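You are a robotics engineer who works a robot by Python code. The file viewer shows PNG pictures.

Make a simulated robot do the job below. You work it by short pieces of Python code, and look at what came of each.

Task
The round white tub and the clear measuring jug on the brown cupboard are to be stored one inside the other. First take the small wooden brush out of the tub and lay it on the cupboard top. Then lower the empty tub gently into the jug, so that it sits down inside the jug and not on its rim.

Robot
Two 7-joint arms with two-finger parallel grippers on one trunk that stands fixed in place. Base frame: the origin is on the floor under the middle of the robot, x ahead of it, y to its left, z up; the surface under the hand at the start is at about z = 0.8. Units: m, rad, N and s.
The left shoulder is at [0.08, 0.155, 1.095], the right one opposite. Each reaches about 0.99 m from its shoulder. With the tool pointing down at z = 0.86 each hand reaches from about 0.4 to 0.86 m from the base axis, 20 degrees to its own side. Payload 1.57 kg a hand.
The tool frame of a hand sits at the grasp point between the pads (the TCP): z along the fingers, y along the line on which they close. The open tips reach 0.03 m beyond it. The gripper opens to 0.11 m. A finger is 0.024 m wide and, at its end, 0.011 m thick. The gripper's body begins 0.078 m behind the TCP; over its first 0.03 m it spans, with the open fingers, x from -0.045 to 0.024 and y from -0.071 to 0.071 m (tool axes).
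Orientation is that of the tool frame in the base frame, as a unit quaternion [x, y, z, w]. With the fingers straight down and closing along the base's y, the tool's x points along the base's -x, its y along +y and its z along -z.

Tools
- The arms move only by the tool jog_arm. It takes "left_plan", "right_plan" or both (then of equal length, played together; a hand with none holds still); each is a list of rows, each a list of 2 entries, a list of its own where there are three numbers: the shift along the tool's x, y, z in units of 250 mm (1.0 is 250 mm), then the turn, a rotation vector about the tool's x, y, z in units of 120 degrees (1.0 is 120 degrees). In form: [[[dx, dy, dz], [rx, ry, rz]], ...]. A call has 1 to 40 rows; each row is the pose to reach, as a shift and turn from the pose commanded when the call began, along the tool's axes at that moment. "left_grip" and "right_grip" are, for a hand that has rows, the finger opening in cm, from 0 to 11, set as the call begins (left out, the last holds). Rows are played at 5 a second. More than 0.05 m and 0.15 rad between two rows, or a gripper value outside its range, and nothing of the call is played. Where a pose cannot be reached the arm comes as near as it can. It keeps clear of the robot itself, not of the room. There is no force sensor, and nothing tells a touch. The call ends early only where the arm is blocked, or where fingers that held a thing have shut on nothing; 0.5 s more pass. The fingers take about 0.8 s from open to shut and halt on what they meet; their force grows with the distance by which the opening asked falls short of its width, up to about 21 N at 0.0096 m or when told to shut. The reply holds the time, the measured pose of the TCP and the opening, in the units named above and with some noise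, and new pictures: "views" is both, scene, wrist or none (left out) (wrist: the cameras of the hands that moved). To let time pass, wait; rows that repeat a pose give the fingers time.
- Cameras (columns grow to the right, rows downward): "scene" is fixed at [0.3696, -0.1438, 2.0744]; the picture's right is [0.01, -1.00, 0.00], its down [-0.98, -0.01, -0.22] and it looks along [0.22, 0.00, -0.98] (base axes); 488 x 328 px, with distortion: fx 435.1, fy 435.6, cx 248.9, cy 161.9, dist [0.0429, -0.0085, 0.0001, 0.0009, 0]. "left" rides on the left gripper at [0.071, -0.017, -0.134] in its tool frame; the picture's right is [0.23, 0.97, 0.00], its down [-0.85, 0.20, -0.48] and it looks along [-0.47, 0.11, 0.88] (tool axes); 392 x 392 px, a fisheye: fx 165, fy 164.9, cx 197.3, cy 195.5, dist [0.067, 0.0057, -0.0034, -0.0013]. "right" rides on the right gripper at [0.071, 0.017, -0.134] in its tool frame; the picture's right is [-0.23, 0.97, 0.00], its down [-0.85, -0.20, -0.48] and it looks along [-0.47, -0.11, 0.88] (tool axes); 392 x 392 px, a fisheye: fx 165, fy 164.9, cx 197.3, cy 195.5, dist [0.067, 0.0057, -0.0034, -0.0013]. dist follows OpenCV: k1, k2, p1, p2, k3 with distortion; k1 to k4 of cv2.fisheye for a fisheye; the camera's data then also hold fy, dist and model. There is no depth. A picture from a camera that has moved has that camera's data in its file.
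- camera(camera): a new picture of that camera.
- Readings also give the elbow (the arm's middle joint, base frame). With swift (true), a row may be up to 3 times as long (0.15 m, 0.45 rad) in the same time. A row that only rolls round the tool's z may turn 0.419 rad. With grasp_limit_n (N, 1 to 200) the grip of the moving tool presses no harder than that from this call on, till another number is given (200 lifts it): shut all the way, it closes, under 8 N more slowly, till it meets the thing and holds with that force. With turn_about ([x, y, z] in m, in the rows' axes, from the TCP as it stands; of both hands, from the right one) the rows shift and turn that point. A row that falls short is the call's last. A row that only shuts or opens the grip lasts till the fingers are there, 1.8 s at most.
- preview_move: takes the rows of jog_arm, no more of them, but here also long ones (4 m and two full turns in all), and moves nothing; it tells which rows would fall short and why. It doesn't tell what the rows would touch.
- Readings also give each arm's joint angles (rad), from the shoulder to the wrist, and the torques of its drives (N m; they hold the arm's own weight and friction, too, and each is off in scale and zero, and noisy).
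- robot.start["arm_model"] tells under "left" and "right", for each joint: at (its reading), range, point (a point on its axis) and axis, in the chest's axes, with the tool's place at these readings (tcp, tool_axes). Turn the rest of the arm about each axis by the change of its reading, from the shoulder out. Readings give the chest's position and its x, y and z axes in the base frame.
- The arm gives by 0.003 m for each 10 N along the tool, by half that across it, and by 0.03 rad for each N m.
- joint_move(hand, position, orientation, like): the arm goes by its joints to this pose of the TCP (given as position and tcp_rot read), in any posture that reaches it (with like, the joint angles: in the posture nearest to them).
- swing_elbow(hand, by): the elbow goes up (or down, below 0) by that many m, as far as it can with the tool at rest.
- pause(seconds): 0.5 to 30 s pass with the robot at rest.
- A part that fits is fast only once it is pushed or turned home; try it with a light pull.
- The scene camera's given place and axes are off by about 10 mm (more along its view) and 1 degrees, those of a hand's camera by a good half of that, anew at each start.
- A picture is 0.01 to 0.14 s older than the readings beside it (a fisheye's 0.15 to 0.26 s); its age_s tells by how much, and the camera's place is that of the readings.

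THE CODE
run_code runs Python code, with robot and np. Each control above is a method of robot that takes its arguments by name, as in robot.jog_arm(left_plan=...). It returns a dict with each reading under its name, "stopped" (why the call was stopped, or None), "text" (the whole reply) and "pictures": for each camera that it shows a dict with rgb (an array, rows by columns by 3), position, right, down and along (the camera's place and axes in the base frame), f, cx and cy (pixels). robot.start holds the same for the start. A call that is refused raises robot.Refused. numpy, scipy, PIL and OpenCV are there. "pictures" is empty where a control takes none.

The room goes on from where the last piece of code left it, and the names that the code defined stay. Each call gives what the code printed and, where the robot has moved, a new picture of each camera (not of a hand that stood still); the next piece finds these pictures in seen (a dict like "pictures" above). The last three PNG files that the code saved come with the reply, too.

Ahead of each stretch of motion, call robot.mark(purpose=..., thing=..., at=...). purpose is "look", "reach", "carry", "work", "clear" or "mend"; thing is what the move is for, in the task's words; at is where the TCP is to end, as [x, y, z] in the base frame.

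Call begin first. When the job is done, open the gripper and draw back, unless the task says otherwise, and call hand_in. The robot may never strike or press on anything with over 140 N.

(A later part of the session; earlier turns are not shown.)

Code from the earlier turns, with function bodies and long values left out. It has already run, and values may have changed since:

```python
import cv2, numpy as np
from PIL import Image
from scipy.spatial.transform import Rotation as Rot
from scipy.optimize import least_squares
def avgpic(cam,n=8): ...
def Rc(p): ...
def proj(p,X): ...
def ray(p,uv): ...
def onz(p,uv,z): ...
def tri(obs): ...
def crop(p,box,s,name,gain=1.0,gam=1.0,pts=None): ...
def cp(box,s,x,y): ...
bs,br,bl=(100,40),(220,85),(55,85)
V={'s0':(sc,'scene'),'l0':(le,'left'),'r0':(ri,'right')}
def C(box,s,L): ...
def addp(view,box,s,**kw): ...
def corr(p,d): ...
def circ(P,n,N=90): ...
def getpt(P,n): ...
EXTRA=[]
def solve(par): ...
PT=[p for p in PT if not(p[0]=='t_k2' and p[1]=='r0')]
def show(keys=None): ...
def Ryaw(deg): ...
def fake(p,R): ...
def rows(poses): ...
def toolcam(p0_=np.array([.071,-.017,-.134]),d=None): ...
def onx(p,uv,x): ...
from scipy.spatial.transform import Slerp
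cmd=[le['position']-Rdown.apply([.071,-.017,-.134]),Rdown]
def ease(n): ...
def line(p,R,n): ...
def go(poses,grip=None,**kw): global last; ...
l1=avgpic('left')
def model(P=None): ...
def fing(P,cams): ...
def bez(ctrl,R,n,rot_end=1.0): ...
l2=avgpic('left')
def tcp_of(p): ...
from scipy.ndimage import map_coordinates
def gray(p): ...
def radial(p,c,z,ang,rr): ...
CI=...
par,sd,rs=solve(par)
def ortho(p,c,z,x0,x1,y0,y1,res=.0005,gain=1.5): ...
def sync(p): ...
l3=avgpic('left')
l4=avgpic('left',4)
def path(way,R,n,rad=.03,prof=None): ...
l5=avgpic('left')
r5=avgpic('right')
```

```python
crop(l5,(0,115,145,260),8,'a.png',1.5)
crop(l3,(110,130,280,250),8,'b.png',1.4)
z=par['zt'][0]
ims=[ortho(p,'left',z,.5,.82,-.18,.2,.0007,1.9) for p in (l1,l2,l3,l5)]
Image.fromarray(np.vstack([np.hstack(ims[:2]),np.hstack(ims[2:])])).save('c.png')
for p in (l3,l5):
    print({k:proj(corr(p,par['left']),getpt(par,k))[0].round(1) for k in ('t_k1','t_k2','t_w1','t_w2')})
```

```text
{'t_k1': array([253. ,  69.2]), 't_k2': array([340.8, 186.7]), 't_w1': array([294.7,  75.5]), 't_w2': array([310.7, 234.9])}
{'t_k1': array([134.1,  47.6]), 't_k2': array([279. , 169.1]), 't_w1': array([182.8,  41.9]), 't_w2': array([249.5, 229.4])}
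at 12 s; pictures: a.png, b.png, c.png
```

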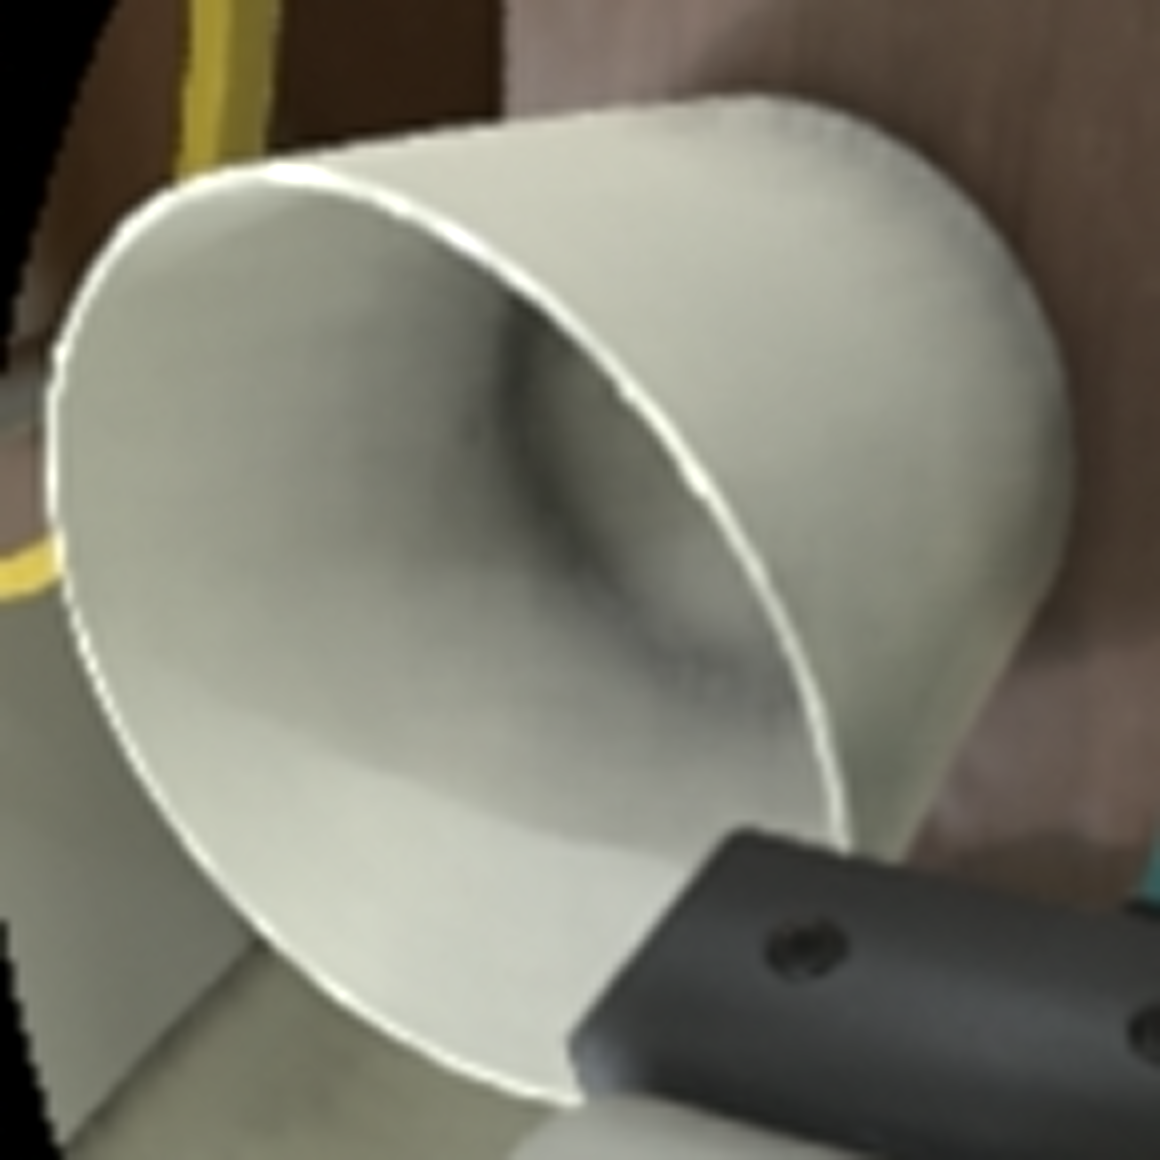

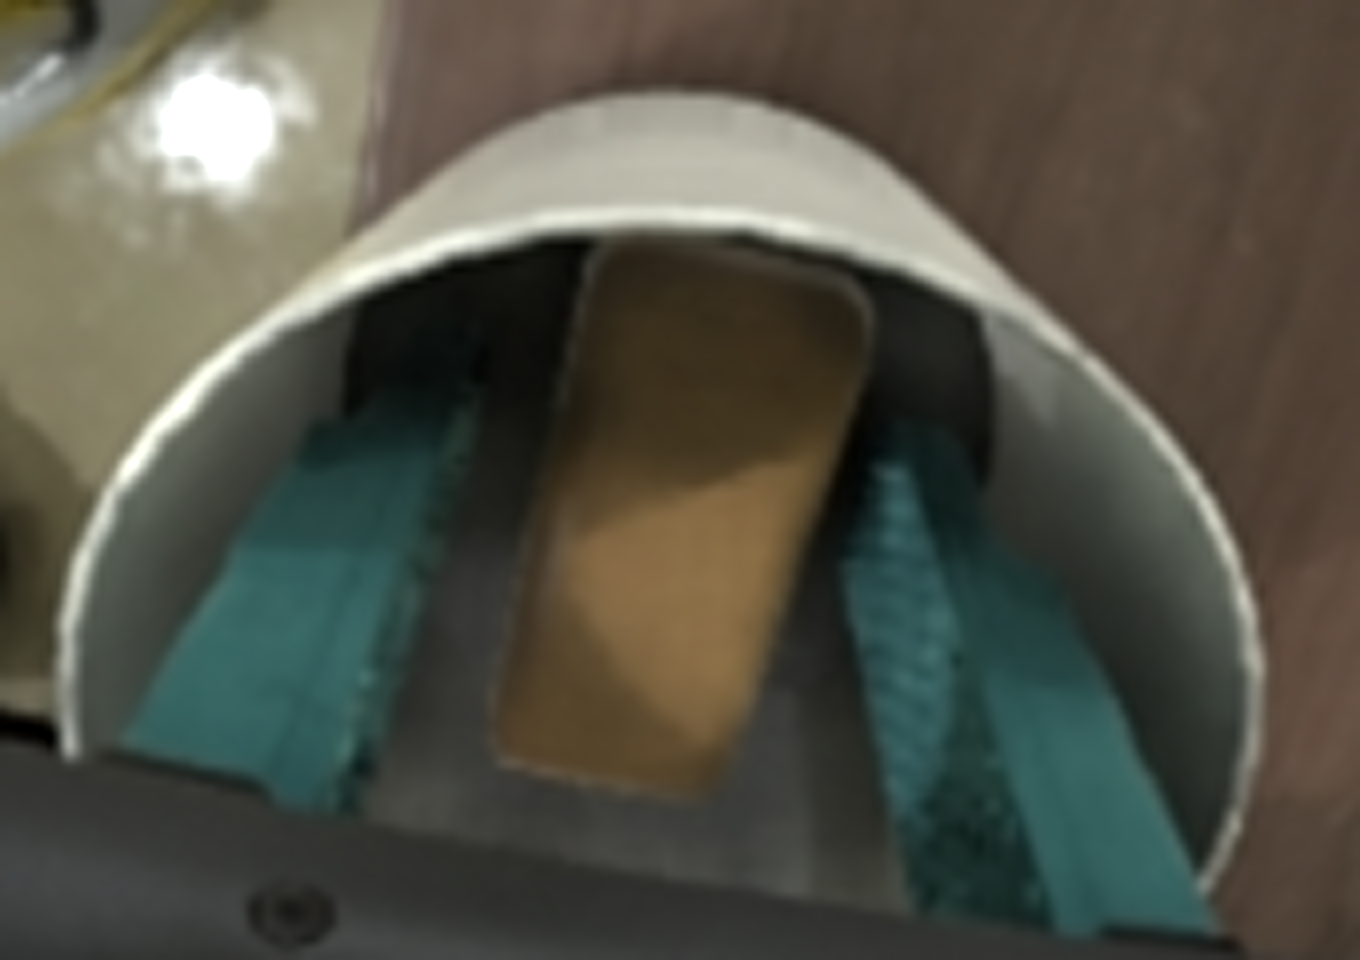

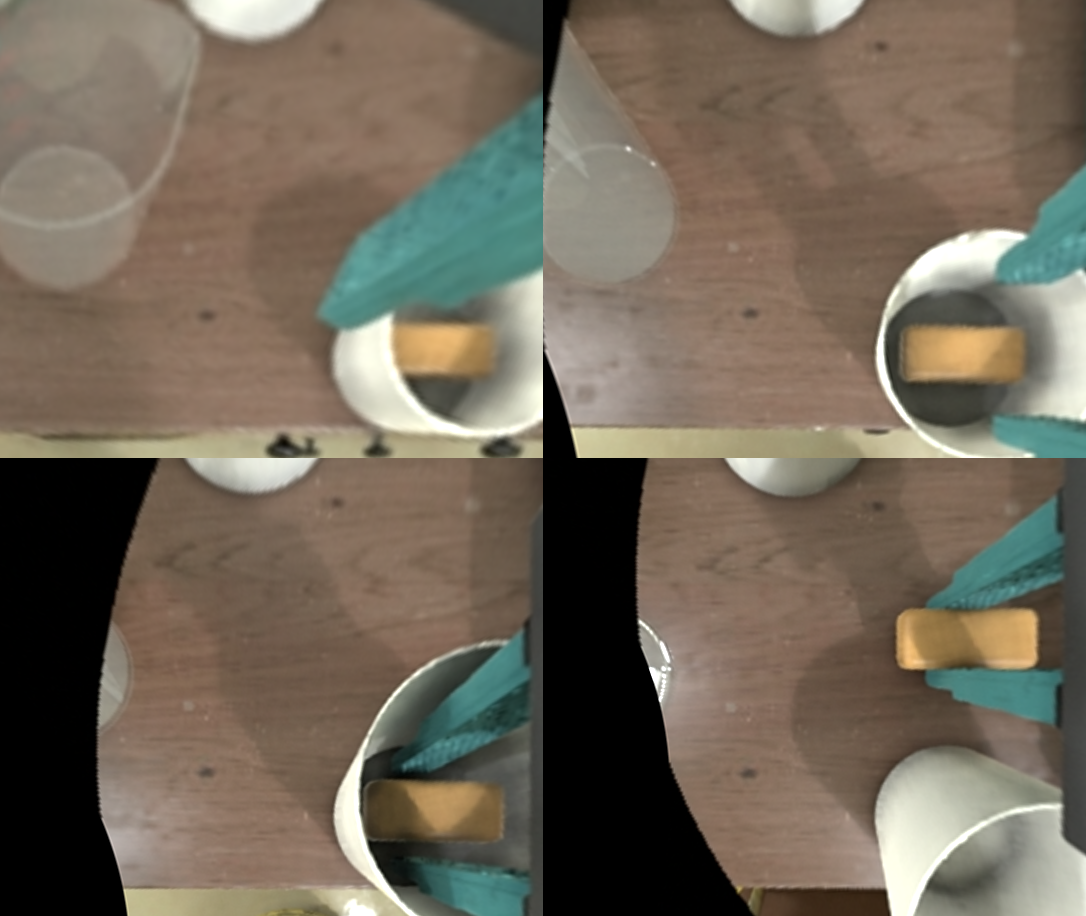

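```python
import inspect
V['l3']=(l3,'left'); par['d_l3']=np.zeros(6); V['l5']=(l5,'left'); par['d_l5']=np.zeros(6)
CI+=[('tubrim','l5',C((0,115),8,[(290,172),(190,187),(120,245),(62,352),(52,460),(62,560),(95,680),(165,812),(255,920),(340,996),(450,1063),(560,1100),(400,207),(540,295),(625,385),(697,480),(775,610),(825,745),(843,830)]))]
CI+=[('tubbase','l5',C((0,115),8,[(800,100),(880,133),(970,207),(1040,315),(1073,440),(1068,540)]))]
CI+=[('tubrim','l3',C((110,130),8,[(670,217),(520,228),(400,263),(280,325),(170,420),(100,525),(68,640),(70,735),(800,233),(920,270),(1060,345),(1160,435),(1230,560),(1255,670),(1242,800),(1215,870)]))]
CI+=[('tubbase','l3',C((110,130),8,[(670,90),(580,100),(500,133),(760,102),(840,138)]))]
def cam_of(v,P=None):
    P=P or par; p,c=V[v]; return corr(p,P[c]+P.get('d_'+v,0))
def patch(q,c,z,h,res=.0005):
    g=np.arange(-h,h+1)*res; X,Y=np.meshgrid(c[0]+g,c[1]+g,indexing='ij')
    uv=proj(q,np.c_[X.ravel(),Y.ravel(),np.full(X.size,z)]).astype(np.float32)
    a=cv2.remap(np.log(gray(q)+5).astype(np.float32),uv[:,0].reshape(X.shape),uv[:,1].reshape(X.shape),cv2.INTER_CUBIC)
    return cv2.GaussianBlur(a,(0,0),1.5)-cv2.GaussianBlur(a,(0,0),10)
def match(v,ref,c,h=26,s=12):
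    z=par['zt'][0]; T=patch(cam_of(ref),c,z,h+s)[s:-s,s:-s]; I=patch(cam_of(v),c,z,h+s)
    M=cv2.matchTemplate(I,T,cv2.TM_CCOEFF_NORMED); M2=cv2.resize(M,None,fx=5,fy=5,interpolation=cv2.INTER_CUBIC)
    i,j=np.unravel_index(M2.argmax(),M2.shape); d=((np.array([i,j])+.5)/5-.5-s)*.0005
    return proj(cam_of(v),np.r_[c+d,z])[0],M2.max(),d
for k in ('t_k1','t_k2','t_w1','t_w2'):
    uv2=[p[2] for p in PT if p[0]==k and p[1]=='l2'][0]; c=onz(cam_of('l2'),uv2,par['zt'][0])[0,:2]
    for v in('l3','l5'):
        uv,m,d=match(v,'l2',c); print(k,v,m,d)
        if m>.6: PT.append((k,v,uv))
for k,c in dict(t_g1=(.75,.06),t_g2=(.571,-.014),t_g3=(.73,-.015)).items():
    c=np.array(c); PT.append((k,'l2',proj(cam_of('l2'),np.r_[c,par['zt']])[0]))
    for v in('l3','l5'):
        uv,m,d=match(v,'l2',c); print(k,v,m,d)
        if m>.6: PT.append((k,v,uv))
def solve(par):
    par=dict(par)
    for n,v,uv in PT:
        if n not in par:
            X=onz(V[v][0],uv,.8 if n[:2]=='t_' else .84)[0]; par[n]=X[:2] if n[:2] in('t_','b_') else X
    keys=list(par); idx=np.cumsum([0]+[len(par[k]) for k in keys])
    un=lambda x:{k:x[idx[i]:idx[i+1]] for i,k in enumerate(keys)}
    def res(x,lab=False):
        P=un(x); r=[];L=[]
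        cams={v:cam_of(v,P) for v in V}
        for n,v,uv in PT: r.append((proj(cams[v],getpt(P,n))[0]-uv)/(.8 if n[:2]=='b_' else .35)); L.append((n,v))
        for n,v,uv in CI:
            z=P['zt'][0]+P[n][1]; c=P[n[:3]]
            e,ex,ey=(np.linalg.norm(onz(cams[v],np.r_[uv,uv+[.1,0],uv+[0,.1]],z)[:,:2]-c,axis=1)-P[n][0]).reshape(3,-1)
            r.append(e/(np.hypot(ex-e,ey-e)/.1)/(.4 if 'rim' in n else .6)); L.append((n,v))
        r.append(P['scene']/[.007,.007,.012,.012,.012,.012]);L.append('ps')
        for c in('left','right'): r.append(P[c]/[.004,.004,.006,.008,.008,.008]);L.append(c)
        for k in P:
            if k.startswith('d_'): r.append(P[k]/[.0012,.0012,.0012,.002,.002,.002]);L.append(k)
        r.append(np.array([(P['tubfloor'][1]-.003)/.003,(P['tubbase'][1]-.001)/.002,(P['jugbase'][1]-.003)/.003]));L.append('h')
        for f in EXTRA: r.append(f(P,cams));L.append('x')
        return list(zip(L,r)) if lab else np.concatenate(r)
    o=least_squares(res,np.concatenate([par[k] for k in keys]),loss='soft_l1',f_scale=2,x_scale=.001,max_nfev=12)
    sd=un(np.sqrt(np.diag(np.linalg.pinv(o.jac.T@o.jac))))
    return un(o.x),sd,res(o.x,True)
par,sd,rs=solve(par); show()
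for l,r in rs:
    if np.abs(r).max()>1.8 or l=='x': print(l,r.round(1))
def truetcp(v):
    q=cam_of(v); t=toolcam(d=par['left']); R=Rot.from_matrix(Rc(q).T@Rc(t)); return q['position']-R.apply(t['position']),(R*Ryaw(-90.4).inv()).as_rotvec()
for v in('l2','l3','l5'): print(v,truetcp(v))
tc=toolcam()
print(onx(tc,C((20,60),5,[(795,562),(752,562),(728,622),(700,625),(660,730),(615,838)]),.012))
print(onx(tc,C((20,60),5,[(1002,615),(1028,685),(1058,698),(1095,800),(1142,925)]),.012))
```

```text
t_k1 l3 0.9961736 [0.0001 0.0004]
t_k1 l5 0.9980974 [-0.0007  0.0012]
t_k2 l3 0.98931867 [0.002  0.0002]
t_k2 l5 0.97831446 [-0.0006  0.0016]
t_w1 l3 0.98820704 [0.0006 0.0008]
t_w1 l5 0.9809641 [-0.0007  0.0012]
t_w2 l3 0.9793833 [ 0.0022 -0.0004]
t_w2 l5 0.8292603 [0.0004 0.0028]
t_g1 l3 0.9847522 [0.0014 0.0009]
t_g1 l5 0.95972824 [-0.0007  0.0016]
t_g2 l3 0.932209 [-0.0003  0.    ]
t_g2 l5 0.9282448 [-0.0007  0.001 ]
t_g3 l3 0.7062049 [ 0.0013 -0.0001]
t_g3 l5 0.3377698 [-0.0008  0.0017]
scene [-0.0077 -0.007  -0.0038  0.0021  0.0054 -0.0088] [0.0043 0.0043 0.0038 0.0034 0.0035 0.0033]
left [ 0.0016 -0.0031 -0.0021 -0.0024 -0.0149  0.0003] [0.0005 0.0007 0.0013 0.0019 0.0022 0.0028]
right [ 0.001  -0.0006  0.0044 -0.0049 -0.0018 -0.0022] [0.0018 0.0023 0.002  0.0043 0.0029 0.0031]
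zt [0.7966] [0.0019]
tub [ 0.5691 -0.0827] [0.0007 0.0008]
jug [0.6673 0.1557] [0.001  0.0008]
tubrim [0.0553 0.0854] [0.0002 0.0006]
tubfloor [0.0481 0.0013] [0.0005 0.0017]
tubbase [0.0505 0.0014] [0.0004 0.0013]
jugrim [0.0589 0.1447] [0.0003 0.0012]
jugbase [0.0488 0.0023] [0.0003 0.0011]
bh [0.0388] [0.002]
led [ 0.5881 -0.486   0.8627] [0.0017 0.0025 0.0028]
b_a [ 0.5852 -0.0456] [0.0012 0.0013]
b_b [ 0.5851 -0.1182] [0.0012 0.0015]
b_c [ 0.5524 -0.118 ] [0.0011 0.0015]
b_d [ 0.5525 -0.0456] [0.0012 0.0012]
d_l1 [-0.0001  0.0002  0.0004  0.0004 -0.0001 -0.0003] [0.0008 0.0008 0.0008 0.0017 0.0016 0.0015]
d_l0 [ 0.0003  0.0001  0.0001  0.0006 -0.0009  0.0008] [0.001  0.001  0.001  0.0017 0.0016 0.0015]
ftip [-0.0001] [0.001]
d_l2 [-0.0001  0.0002 -0.0008 -0.0007  0.0002  0.0043] [0.0007 0.0007 0.0007 0.0017 0.0016 0.0016]
d_l3 [-0.0003 -0.0008  0.0007 -0.0005 -0.0004 -0.001 ] [0.0007 0.0007 0.0008 0.0016 0.0016 0.0015]
d_l5 [-0.0002  0.001  -0.0001  0.      0.0011 -0.0018] [0.0008 0.0007 0.0008 0.0016 0.0015 0.0016]
('t_w2', 'l1') [2.4 0.7]
('jugrim', 'r0') [ 0.5  0.5  0.3 -2.4  0.8]
left [ 0.4 -0.8 -0.4 -0.3 -1.9  0. ]
d_l2 [-0.1  0.1 -0.7 -0.3  0.1  2.2]
x [ 0.3 -0.4  0.5 -0.6  0.6 -0.5 -0.1  1.4 -0.6 -0.5  0.9  0.9  0.8  0.5  0.9 -0.8 -0.4 -0.6 -0.4 -0.1]
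l2 (array([ 0.5658, -0.0834,  0.94  ]), array([-0.0003,  0.0033, -0.0044]))
l3 (array([ 0.5693, -0.0795,  0.8392]), array([0.0016, 0.0041, 0.001 ]))
l5 (array([ 0.69  , -0.076 ,  0.8381]), array([-0.0007, -0.0006,  0.0003]))
[[ 0.012  -0.0196  0.0308]
 [ 0.012  -0.0282  0.0257]
 [ 0.012  -0.0283 -0.0044]
 [ 0.012  -0.0326 -0.0078]
 [ 0.012  -0.0317 -0.0413]
 [ 0.012  -0.0318 -0.0644]]
[[ 0.012   0.0258  0.0263]
 [ 0.012   0.0264 -0.0047]
 [ 0.012   0.0317 -0.0074]
 [ 0.012   0.0315 -0.0381]
 [ 0.012   0.0318 -0.0641]]
at 12 s; pictures: none, as the robot has not moved
```

```python
robot.mark(purpose='clear',thing='small wooden brush',at=[.688,-.075,.838])
go([(cmd[0],cmd[1])],grip=5.2)
robot.mark(purpose='reach',thing='round white tub',at=[.569,-.0828,.857])
go(path([[.688,-.075,.947],[.569,-.0828,.947],[.569,-.0828,.857]],cmd[1],14,rad=.035))
l6=avgpic('left'); r6=avgpic('right')
crop(corr(l6,par['left']),(100,100,360,290),5,'a.png',1.5,pts=model()[:-1])
```

```text
stopped None cmd [ 0.688 -0.075  0.838] pos [0.6906, -0.0755, 0.8377] roterr [ 0.0014 -0.0014  0.0013] w 0.0521 tq [-4.03, -38.78, 3.25, -6.42, -0.02, 0.03, -0.15] t 12.7
stopped None cmd [ 0.569  -0.0828  0.857 ] pos [0.5717, -0.084, 0.8564] roterr [ 0.0028 -0.      0.0013] w 0.0521 tq [-4.21, -33.52, 2.86, -5.98, -0.1, -0.03, -0.08] t 15.9
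at 16 s; pictures: scene, left, a.png
```

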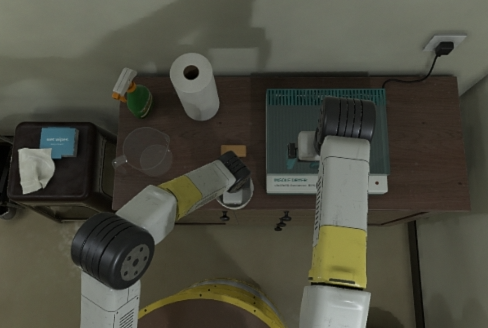

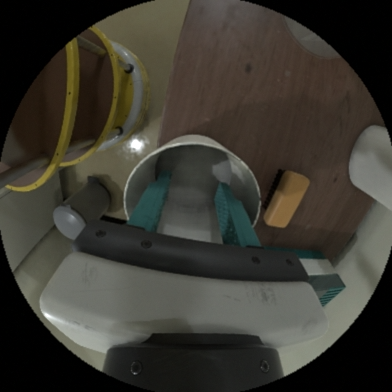

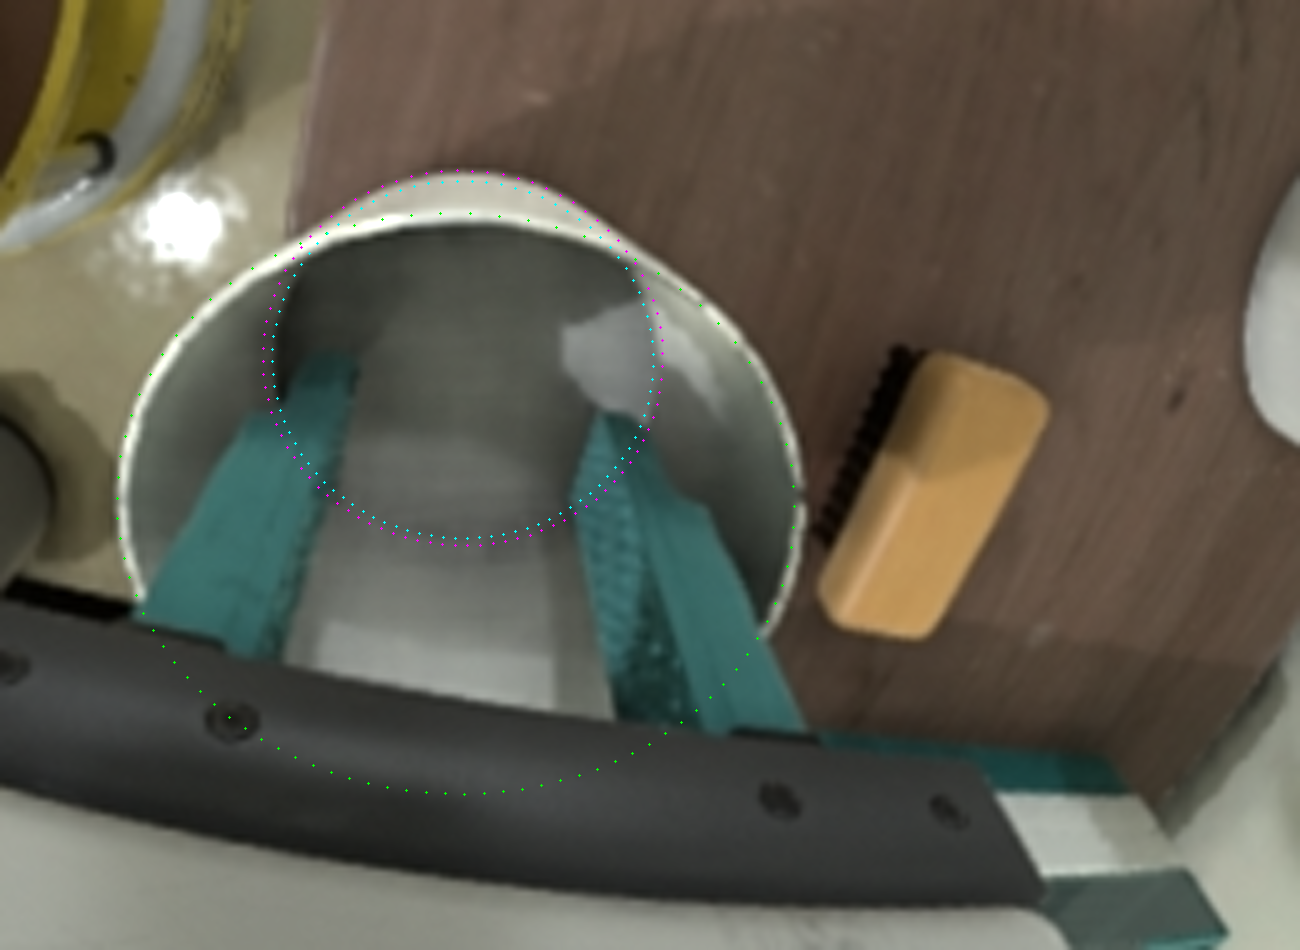

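```python
def rimpts(p,c0,angs,r=.0553,w=.004):
    t=toolcam(); out=[]; rr=np.linspace(r-w,r+w,161); g=gray(p); g=g-cv2.GaussianBlur(g,(0,0),2.0)*.5
    for a in np.radians(angs):
        X=np.c_[c0[0]+rr*np.cos(a),c0[1]+rr*np.sin(a),np.full(len(rr),c0[2])]; uv=proj(t,X)
        v=map_coordinates(g,[uv[:,1],uv[:,0]],order=3); i=v.argmax()
        if 5<i<155: out.append(uv[i])
    return np.array(out)
def tubfit(p,c0=(0,0,-.025)):
    c=np.array(c0,float); t=toolcam()
    for it in range(2):
        uv=rimpts(p,c,np.r_[-92:-20:3,10:92:3,-20:10:10])
        o=least_squares(lambda c:(np.linalg.norm(onz(t,uv,c[2])[:,:2]-c[:2],axis=1)-.0552)/.0003,c,loss='soft_l1'); c=o.x
    return c,np.median(np.abs(o.fun))*.3
print(tubfit(l3,(-.003,0,-.043)),tubfit(l6))
def locate(name,p,keys=('t_k1','t_k2','t_w1','t_w2','t_g1','t_g2'),extra=None):
    V[name]=(p,'left'); par['d_'+name]=np.zeros(6); ob=[]
    for k in keys:
        uv2=[q[2] for q in PT if q[0]==k and q[1]=='l2'][0]; c=onz(cam_of('l2'),uv2,par['zt'][0])[0,:2]
        uv,m,d=match(name,'l2',c)
        if m>.8: ob.append((k,name,uv))
    def f(d):
        q=corr(p,par['left']+d)
        return np.concatenate([(proj(q,getpt(par,k))[0]-uv)/.3 for k,_,uv in ob]+[d/[.0012,.0012,.0012,.002,.002,.002]])
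    o=least_squares(f,np.zeros(6),x_scale=.001); par['d_'+name]=o.x
    print(name,[k for k,_,_ in ob],np.abs(o.fun).max().round(1),truetcp(name)); return ob
ob6=locate('l6',l6)
```

```text
(array([-0.0028, -0.0005, -0.0429]), np.float64(0.08596992838910689)) (array([ 0.0019, -0.0021, -0.0257]), np.float64(0.09938110583687655))
l6 ['t_k1', 't_k2', 't_w1', 't_w2', 't_g1', 't_g2'] 0.6 (array([ 0.5712, -0.0843,  0.8565]), array([0.0004, 0.001 , 0.0014]))
at 16 s; pictures: none, as the robot has not moved
```

```python
cmd[0]=np.array([.5712,-.0845,.8565])
go([(np.array([.5691,-.0827,.8565]),cmd[1])]*3,grip=8.2,grasp_limit_n=11)
l7=avgpic('left'); print(tubfit(l7)); locate('l7',l7); print(last['text'])
crop(l7,(100,100,300,260),6,'a.png',1.5)
```

```text
stopped None cmd [ 0.5691 -0.0827  0.8565] pos [0.5682, -0.0822, 0.8564] roterr [ 0.0028 -0.      0.0013] w 0.0702 tq [-3.98, -31.57, 3.4, -5.17, 0.05, 0.23, -0.13] t 16.6
(array([-0.0001, -0.0004, -0.0278]), np.float64(0.12076247171196458))
l7 ['t_k1', 't_k2', 't_w1', 't_w2', 't_g1', 't_g2'] 0.4 (array([ 0.569 , -0.0822,  0.8558]), array([0.0002, 0.0035, 0.0016]))
clock: 16.6
left_position: [0.5682, -0.0822, 0.8564]
left_tcp_rot: [0.709, 0.705, 0.001, -0.001]
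left_grip_width: 0.0702
left_joint angles: [-0.276, 0.843, 0.244, 1.73, -0.51, 0.723, -0.723]
left_joint torques: [-3.98, -31.57, 3.4, -5.17, 0.05, 0.23, -0.13]
left_elbow: [0.3842, 0.0982, 1.3402]
right_position: [0.5715, -0.275, 1.2206]
right_tcp_rot: [0.0, 1.0, 0.001, -0.002]
right_grip_width: 0.1101
right_joint angles: [0.082, 0.267, -0.047, 1.372, -0.147, 1.482, -0.115]
right_joint torques: [-1.91, -10.76, 0.35, -6.26, 0.47, 0.29, -0.08]
right_elbow: [0.2201, -0.2272, 1.4553]
left joints allow a turn about the tool's z of: [2.618, -4.887]
chest position: [0.0837, -0.0001, 1.0941]
chest axes: [[1.0, 0.0, -0.0034], [0.0, 1.0, 0.0008], [0.0034, -0.0008, 1.0]]
at 17 s; pictures: scene, left, a.png
```

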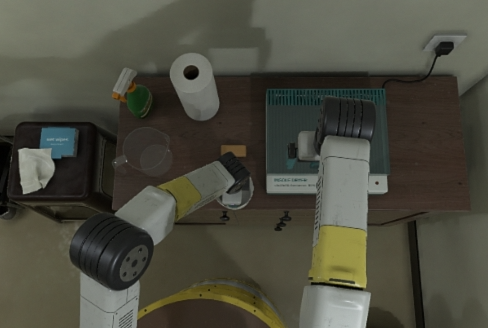

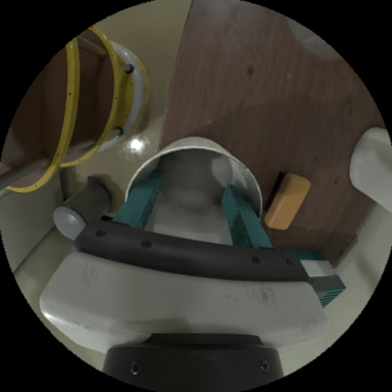

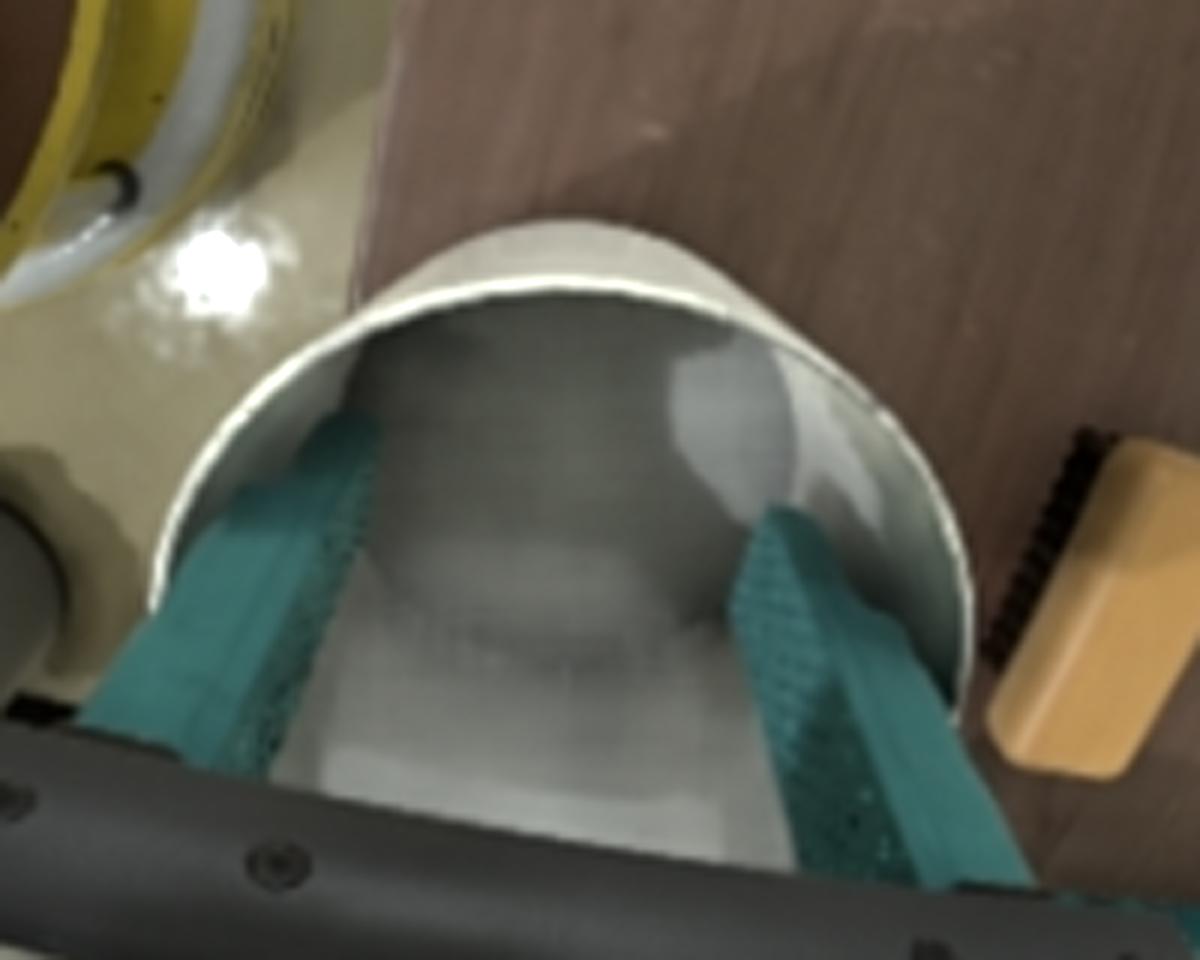

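```python
print('nozzle',tri([(cam_of('s0'),cp(bs,6,95,335)),(cam_of('r0'),cp(br,7,1003,755))]))
robot.mark(purpose='carry',thing='round white tub',at=[.667,.156,.89])
go(path([[.5691,-.0827,.895]],cmd[1],4))
l8=avgpic('left'); r8=avgpic('right'); print(tubfit(l8)); locate('l8',l8)
crop(l8,(100,100,300,260),6,'a.png',1.5)
crop(r8,(200,80,370,230),6,'c.png',1.6)
```

```text
nozzle (array([0.791 , 0.2221, 1.0073]), [array([-0.2,  0.3]), array([-0.1,  0.2])])
stopped None cmd [ 0.5691 -0.0827  0.895 ] pos [0.5695, -0.0805, 0.8952] roterr [ 0.0028 -0.      0.0013] w 0.0701 tq [-4.81, -32.15, 2.89, -5.8, 0.0, 0.11, 0.04] t 18.9
(array([-0.0001, -0.0003, -0.0278]), np.float64(0.10608938377913714))
l8 ['t_k1', 't_k2', 't_w1', 't_w2', 't_g1', 't_g2'] 1.7 (array([ 0.5694, -0.0811,  0.8942]), array([0.0004, 0.0007, 0.0011]))
at 20 s; pictures: scene, left, a.png, c.png
```

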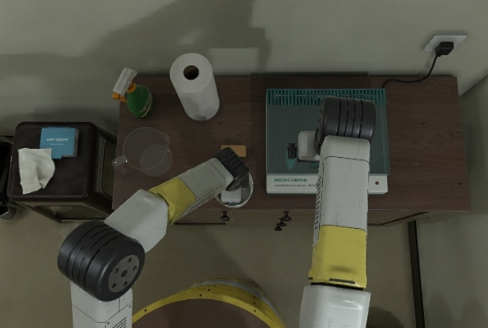

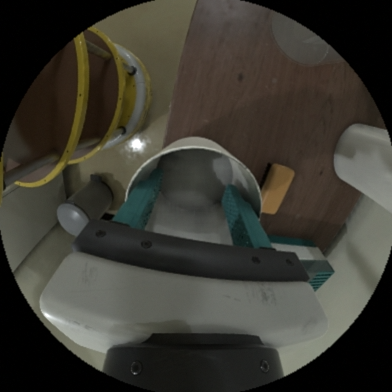

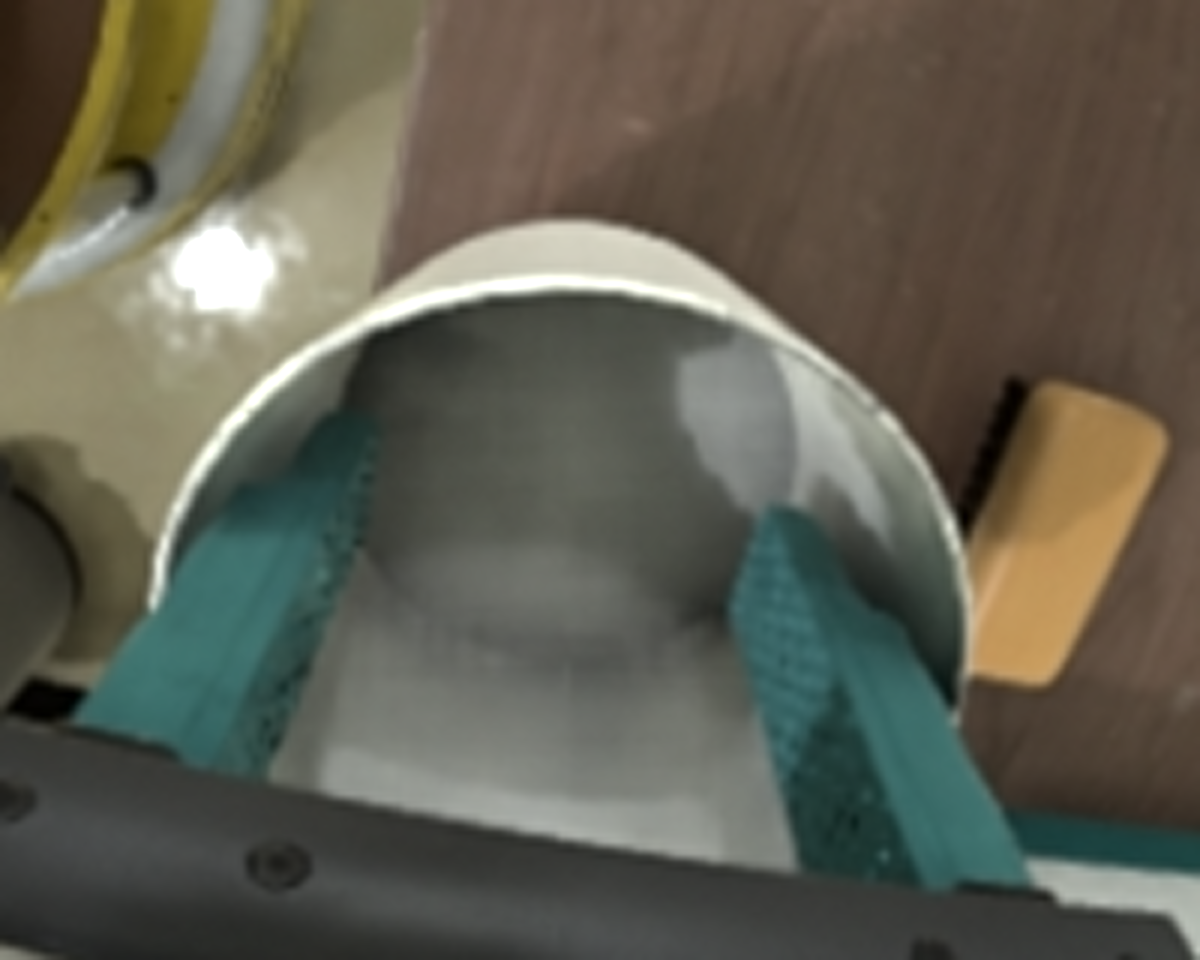

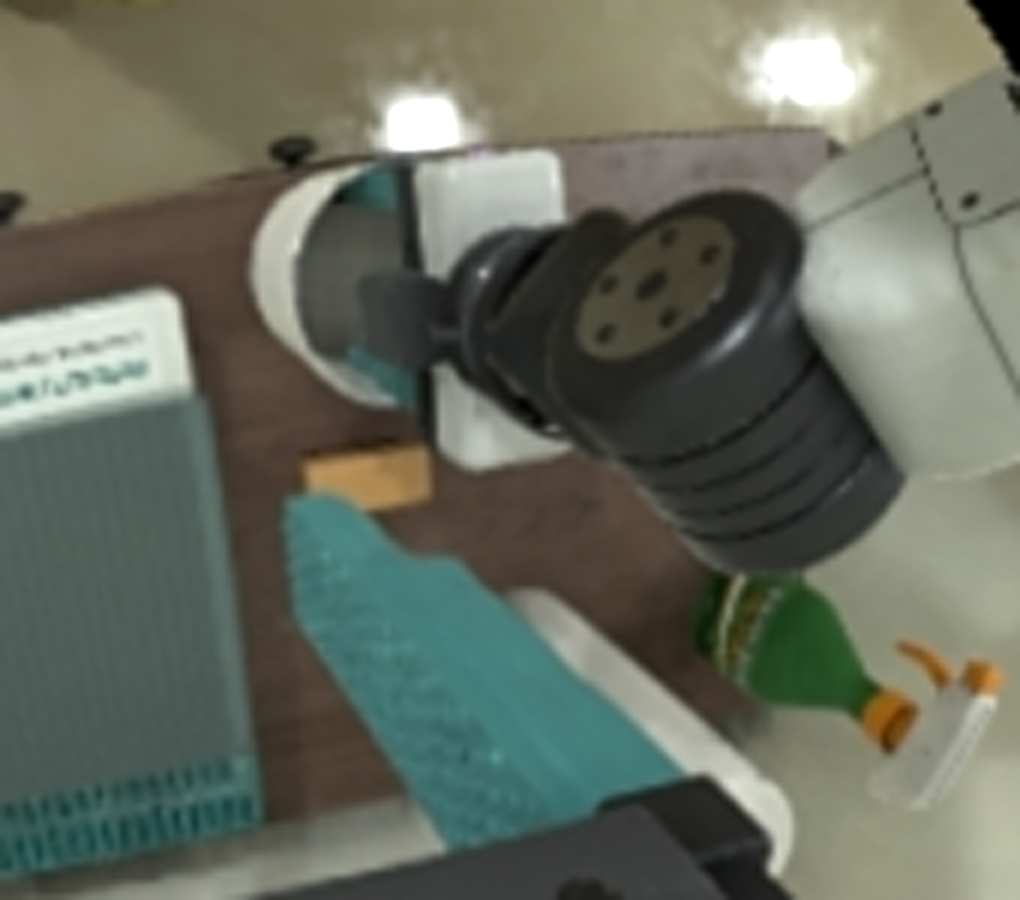

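```python
cmd[0]=np.array([.5693,-.082,.8945])
robot.mark(purpose='carry',thing='round white tub',at=[.667,.156,.89])
go(path([[.58,-.055,1.032],[.6673,.1557,1.032],[.6673,.1557,1.012]],cmd[1],16,rad=.07))
l9=avgpic('left'); r9=avgpic('right'); s9=avgpic('scene'); print(tubfit(l9))
crop(l9,(120,90,290,240),7,'a.png',1.8)
crop(corr(r9,par['right']),(280,110,392,220),9,'c.png',1.6,pts=model()[:2])
crop(corr(l9,par['left']),(70,60,340,260),4,'b.png',1.6,pts=model()[:2])
```

```text
stopped None cmd [0.6673 0.1557 1.012 ] pos [0.6691, 0.1556, 1.0137] roterr [ 0.0028 -0.      0.0013] w 0.0703 tq [-4.44, -31.44, 3.14, -7.71, -0.05, 0.09, -0.01] t 24.8
(array([-0.0001, -0.0003, -0.028 ]), np.float64(0.17245316465984084))
at 27 s; pictures: scene, left, a.png, c.png, b.png
```

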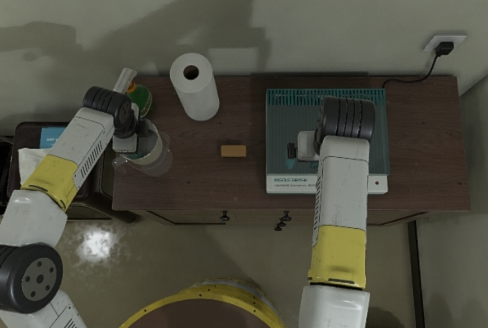

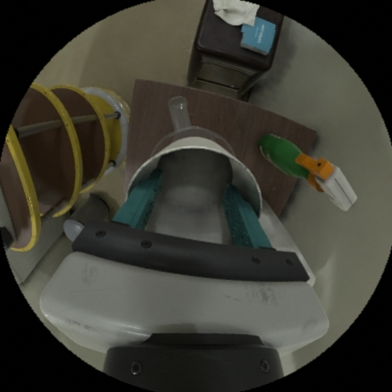

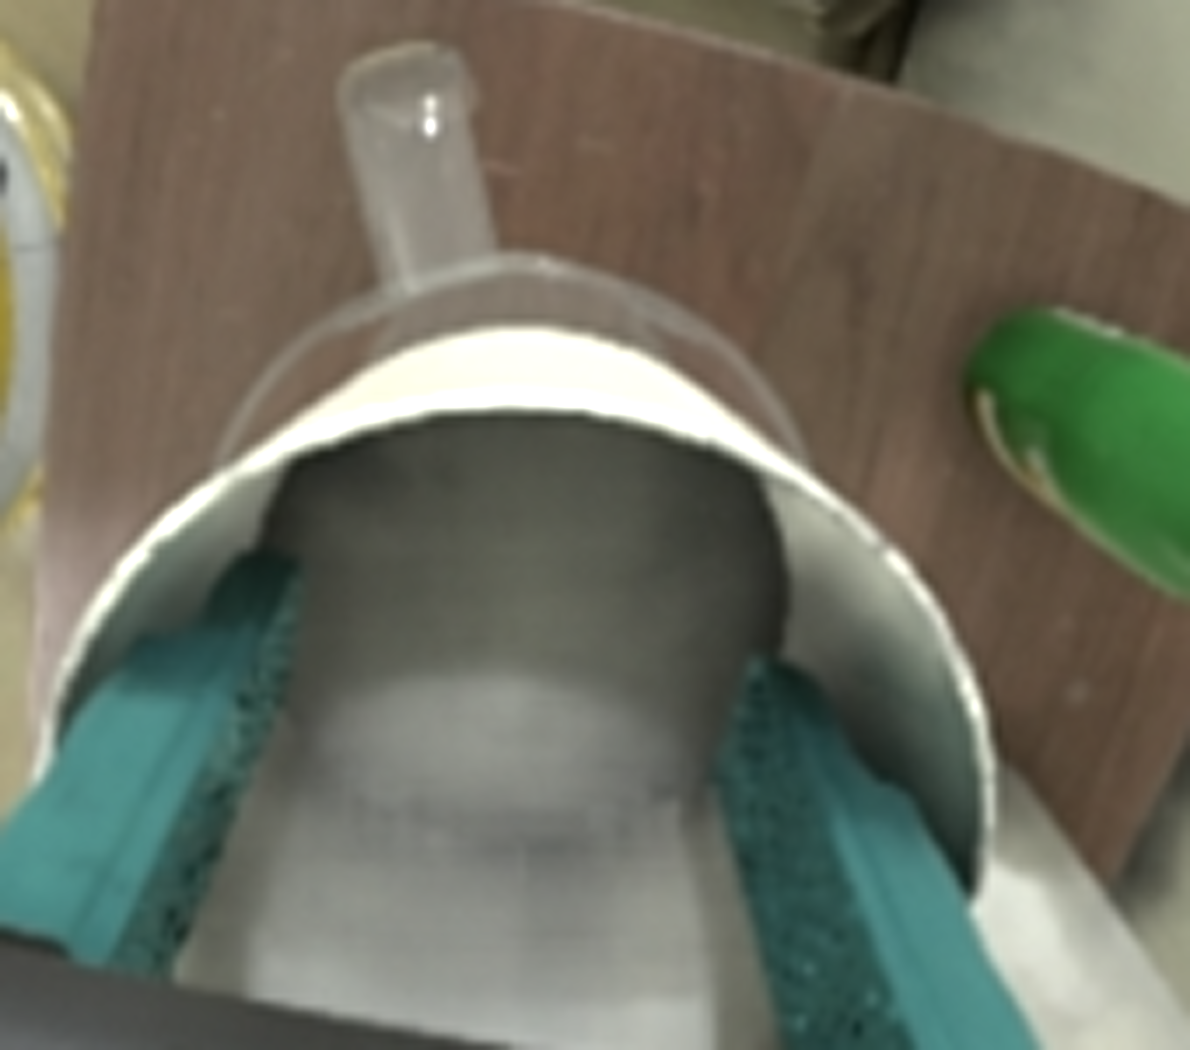

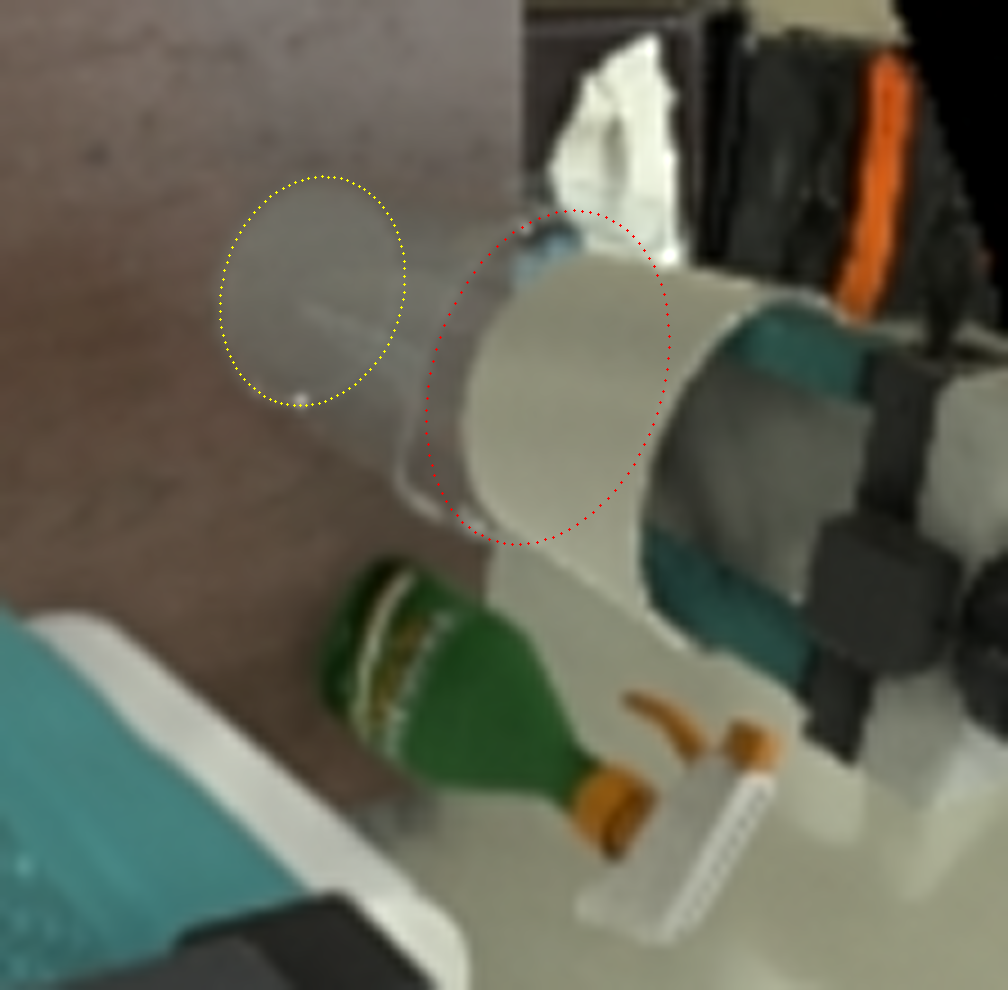

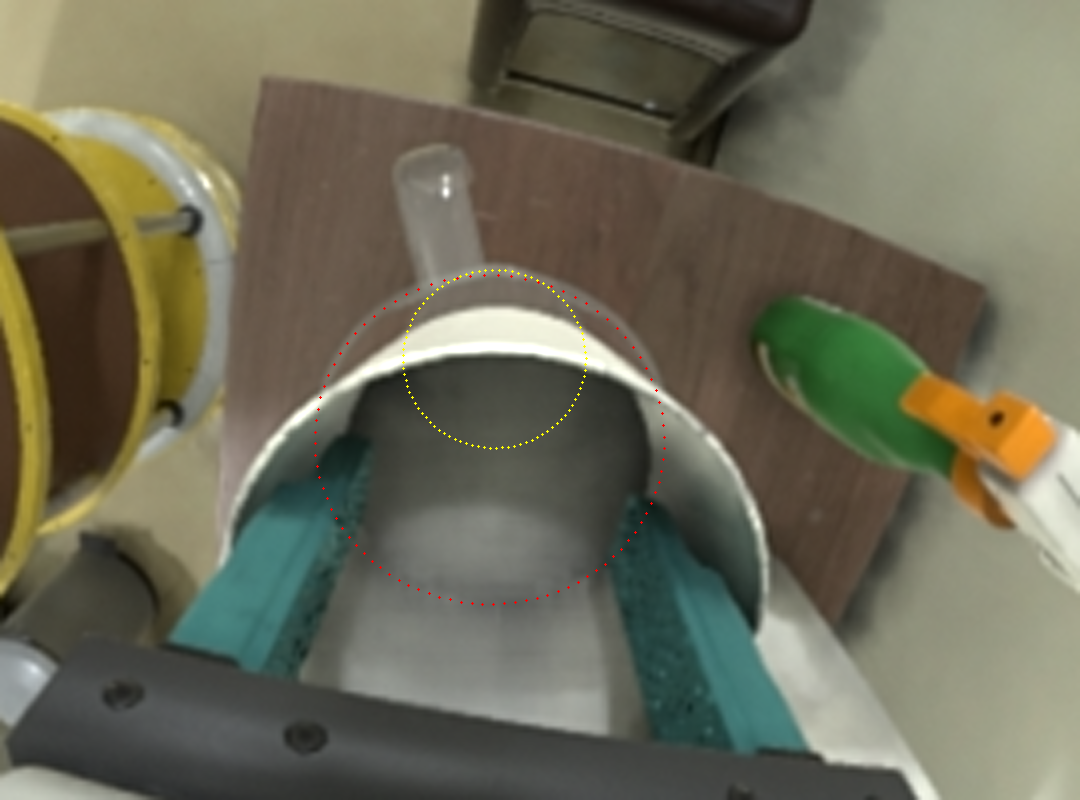

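```python
def jugfit(p,z,angs,c0=(0,0),r=.0589,w=.004):
    c=np.array([c0[0],c0[1],z],float); t=toolcam()
    for it in range(2):
        uv=rimpts(p,c,angs,r=r,w=w if it==0 else .002)
        o=least_squares(lambda c:(np.linalg.norm(onz(t,uv,z)[:,:2]-c,axis=1)-r)/.0003,c[:2],loss='soft_l1'); c[:2]=o.x
    return c,np.median(np.abs(o.fun))*.3,uv
print(tcp_of(l9)[0],tcp_of(seen['left'])[0])
uvm=C((120,90),7,[(228,445),(265,385),(330,328),(400,292),(540,262),(620,283),(700,330),(760,385),(797,445)])
t=toolcam()
for z in(.069,.071,.073):
    o=least_squares(lambda c:(np.linalg.norm(onz(t,uvm,z)[:,:2]-c,axis=1)-.0589)/.001,[0,0]); print(z,o.x,o.fun.round(1))
    print(jugfit(l9,z,np.r_[-70:-35:3,-5:50:3],o.x)[:2])
def tubmodel(T,R):
    a=np.linspace(0,2*np.pi,90)
    return [(T+R.apply(np.c_[r*np.cos(a),r*np.sin(a),np.full(90,z)]),c) for r,z,c in((.0553,-.0275,(0,255,0)),(.0503,.057,(255,0,255)))]
crop(corr(s9,par['scene']),(100,105,190,190),12,'a.png',2,pts=model()[:2]+tubmodel(cmd[0],cmd[1]))
crop(corr(r9,par['right']),(300,120,385,200),12,'c.png',1.6,pts=model()[:2]+tubmodel(cmd[0],cmd[1]))
q=dict(t);q['rgbf']=l9['rgbf']
a=np.linspace(0,2*np.pi,90)
crop(q,(120,110,280,230),8,'b.png',1.3,pts=tubmodel(np.zeros(3),Rot.identity())+[(np.c_[.0589*np.cos(a),.0589*np.sin(a),np.full(90,.071)],(255,0,0)),(np.c_[.0488*np.cos(a),.0488*np.sin(a),np.full(90,.213)],(255,255,0))])
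```

```text
[0.6702 0.1574 1.0133] [0.6702 0.1574 1.0133]
0.069 [-0.0006 -0.0014] [ 0.1  0.  -0.5 -0.7  1.2  0.5 -0.4 -0.2 -0.3]
(array([-0.001 , -0.0017,  0.069 ]), np.float64(0.18901197357965724))
0.071 [-0.0007 -0.0014] [ 0.3  0.1 -0.6 -0.8  1.1  0.4 -0.5 -0.1 -0. ]
(array([-0.001 , -0.0017,  0.071 ]), np.float64(0.18004847527465506))
0.073 [-0.0007 -0.0015] [ 0.6  0.2 -0.6 -0.9  0.9  0.3 -0.5 -0.   0.2]
(array([-0.0009, -0.0018,  0.073 ]), np.float64(0.1932253443798493))
at 27 s; pictures: a.png, c.png, b.png
```

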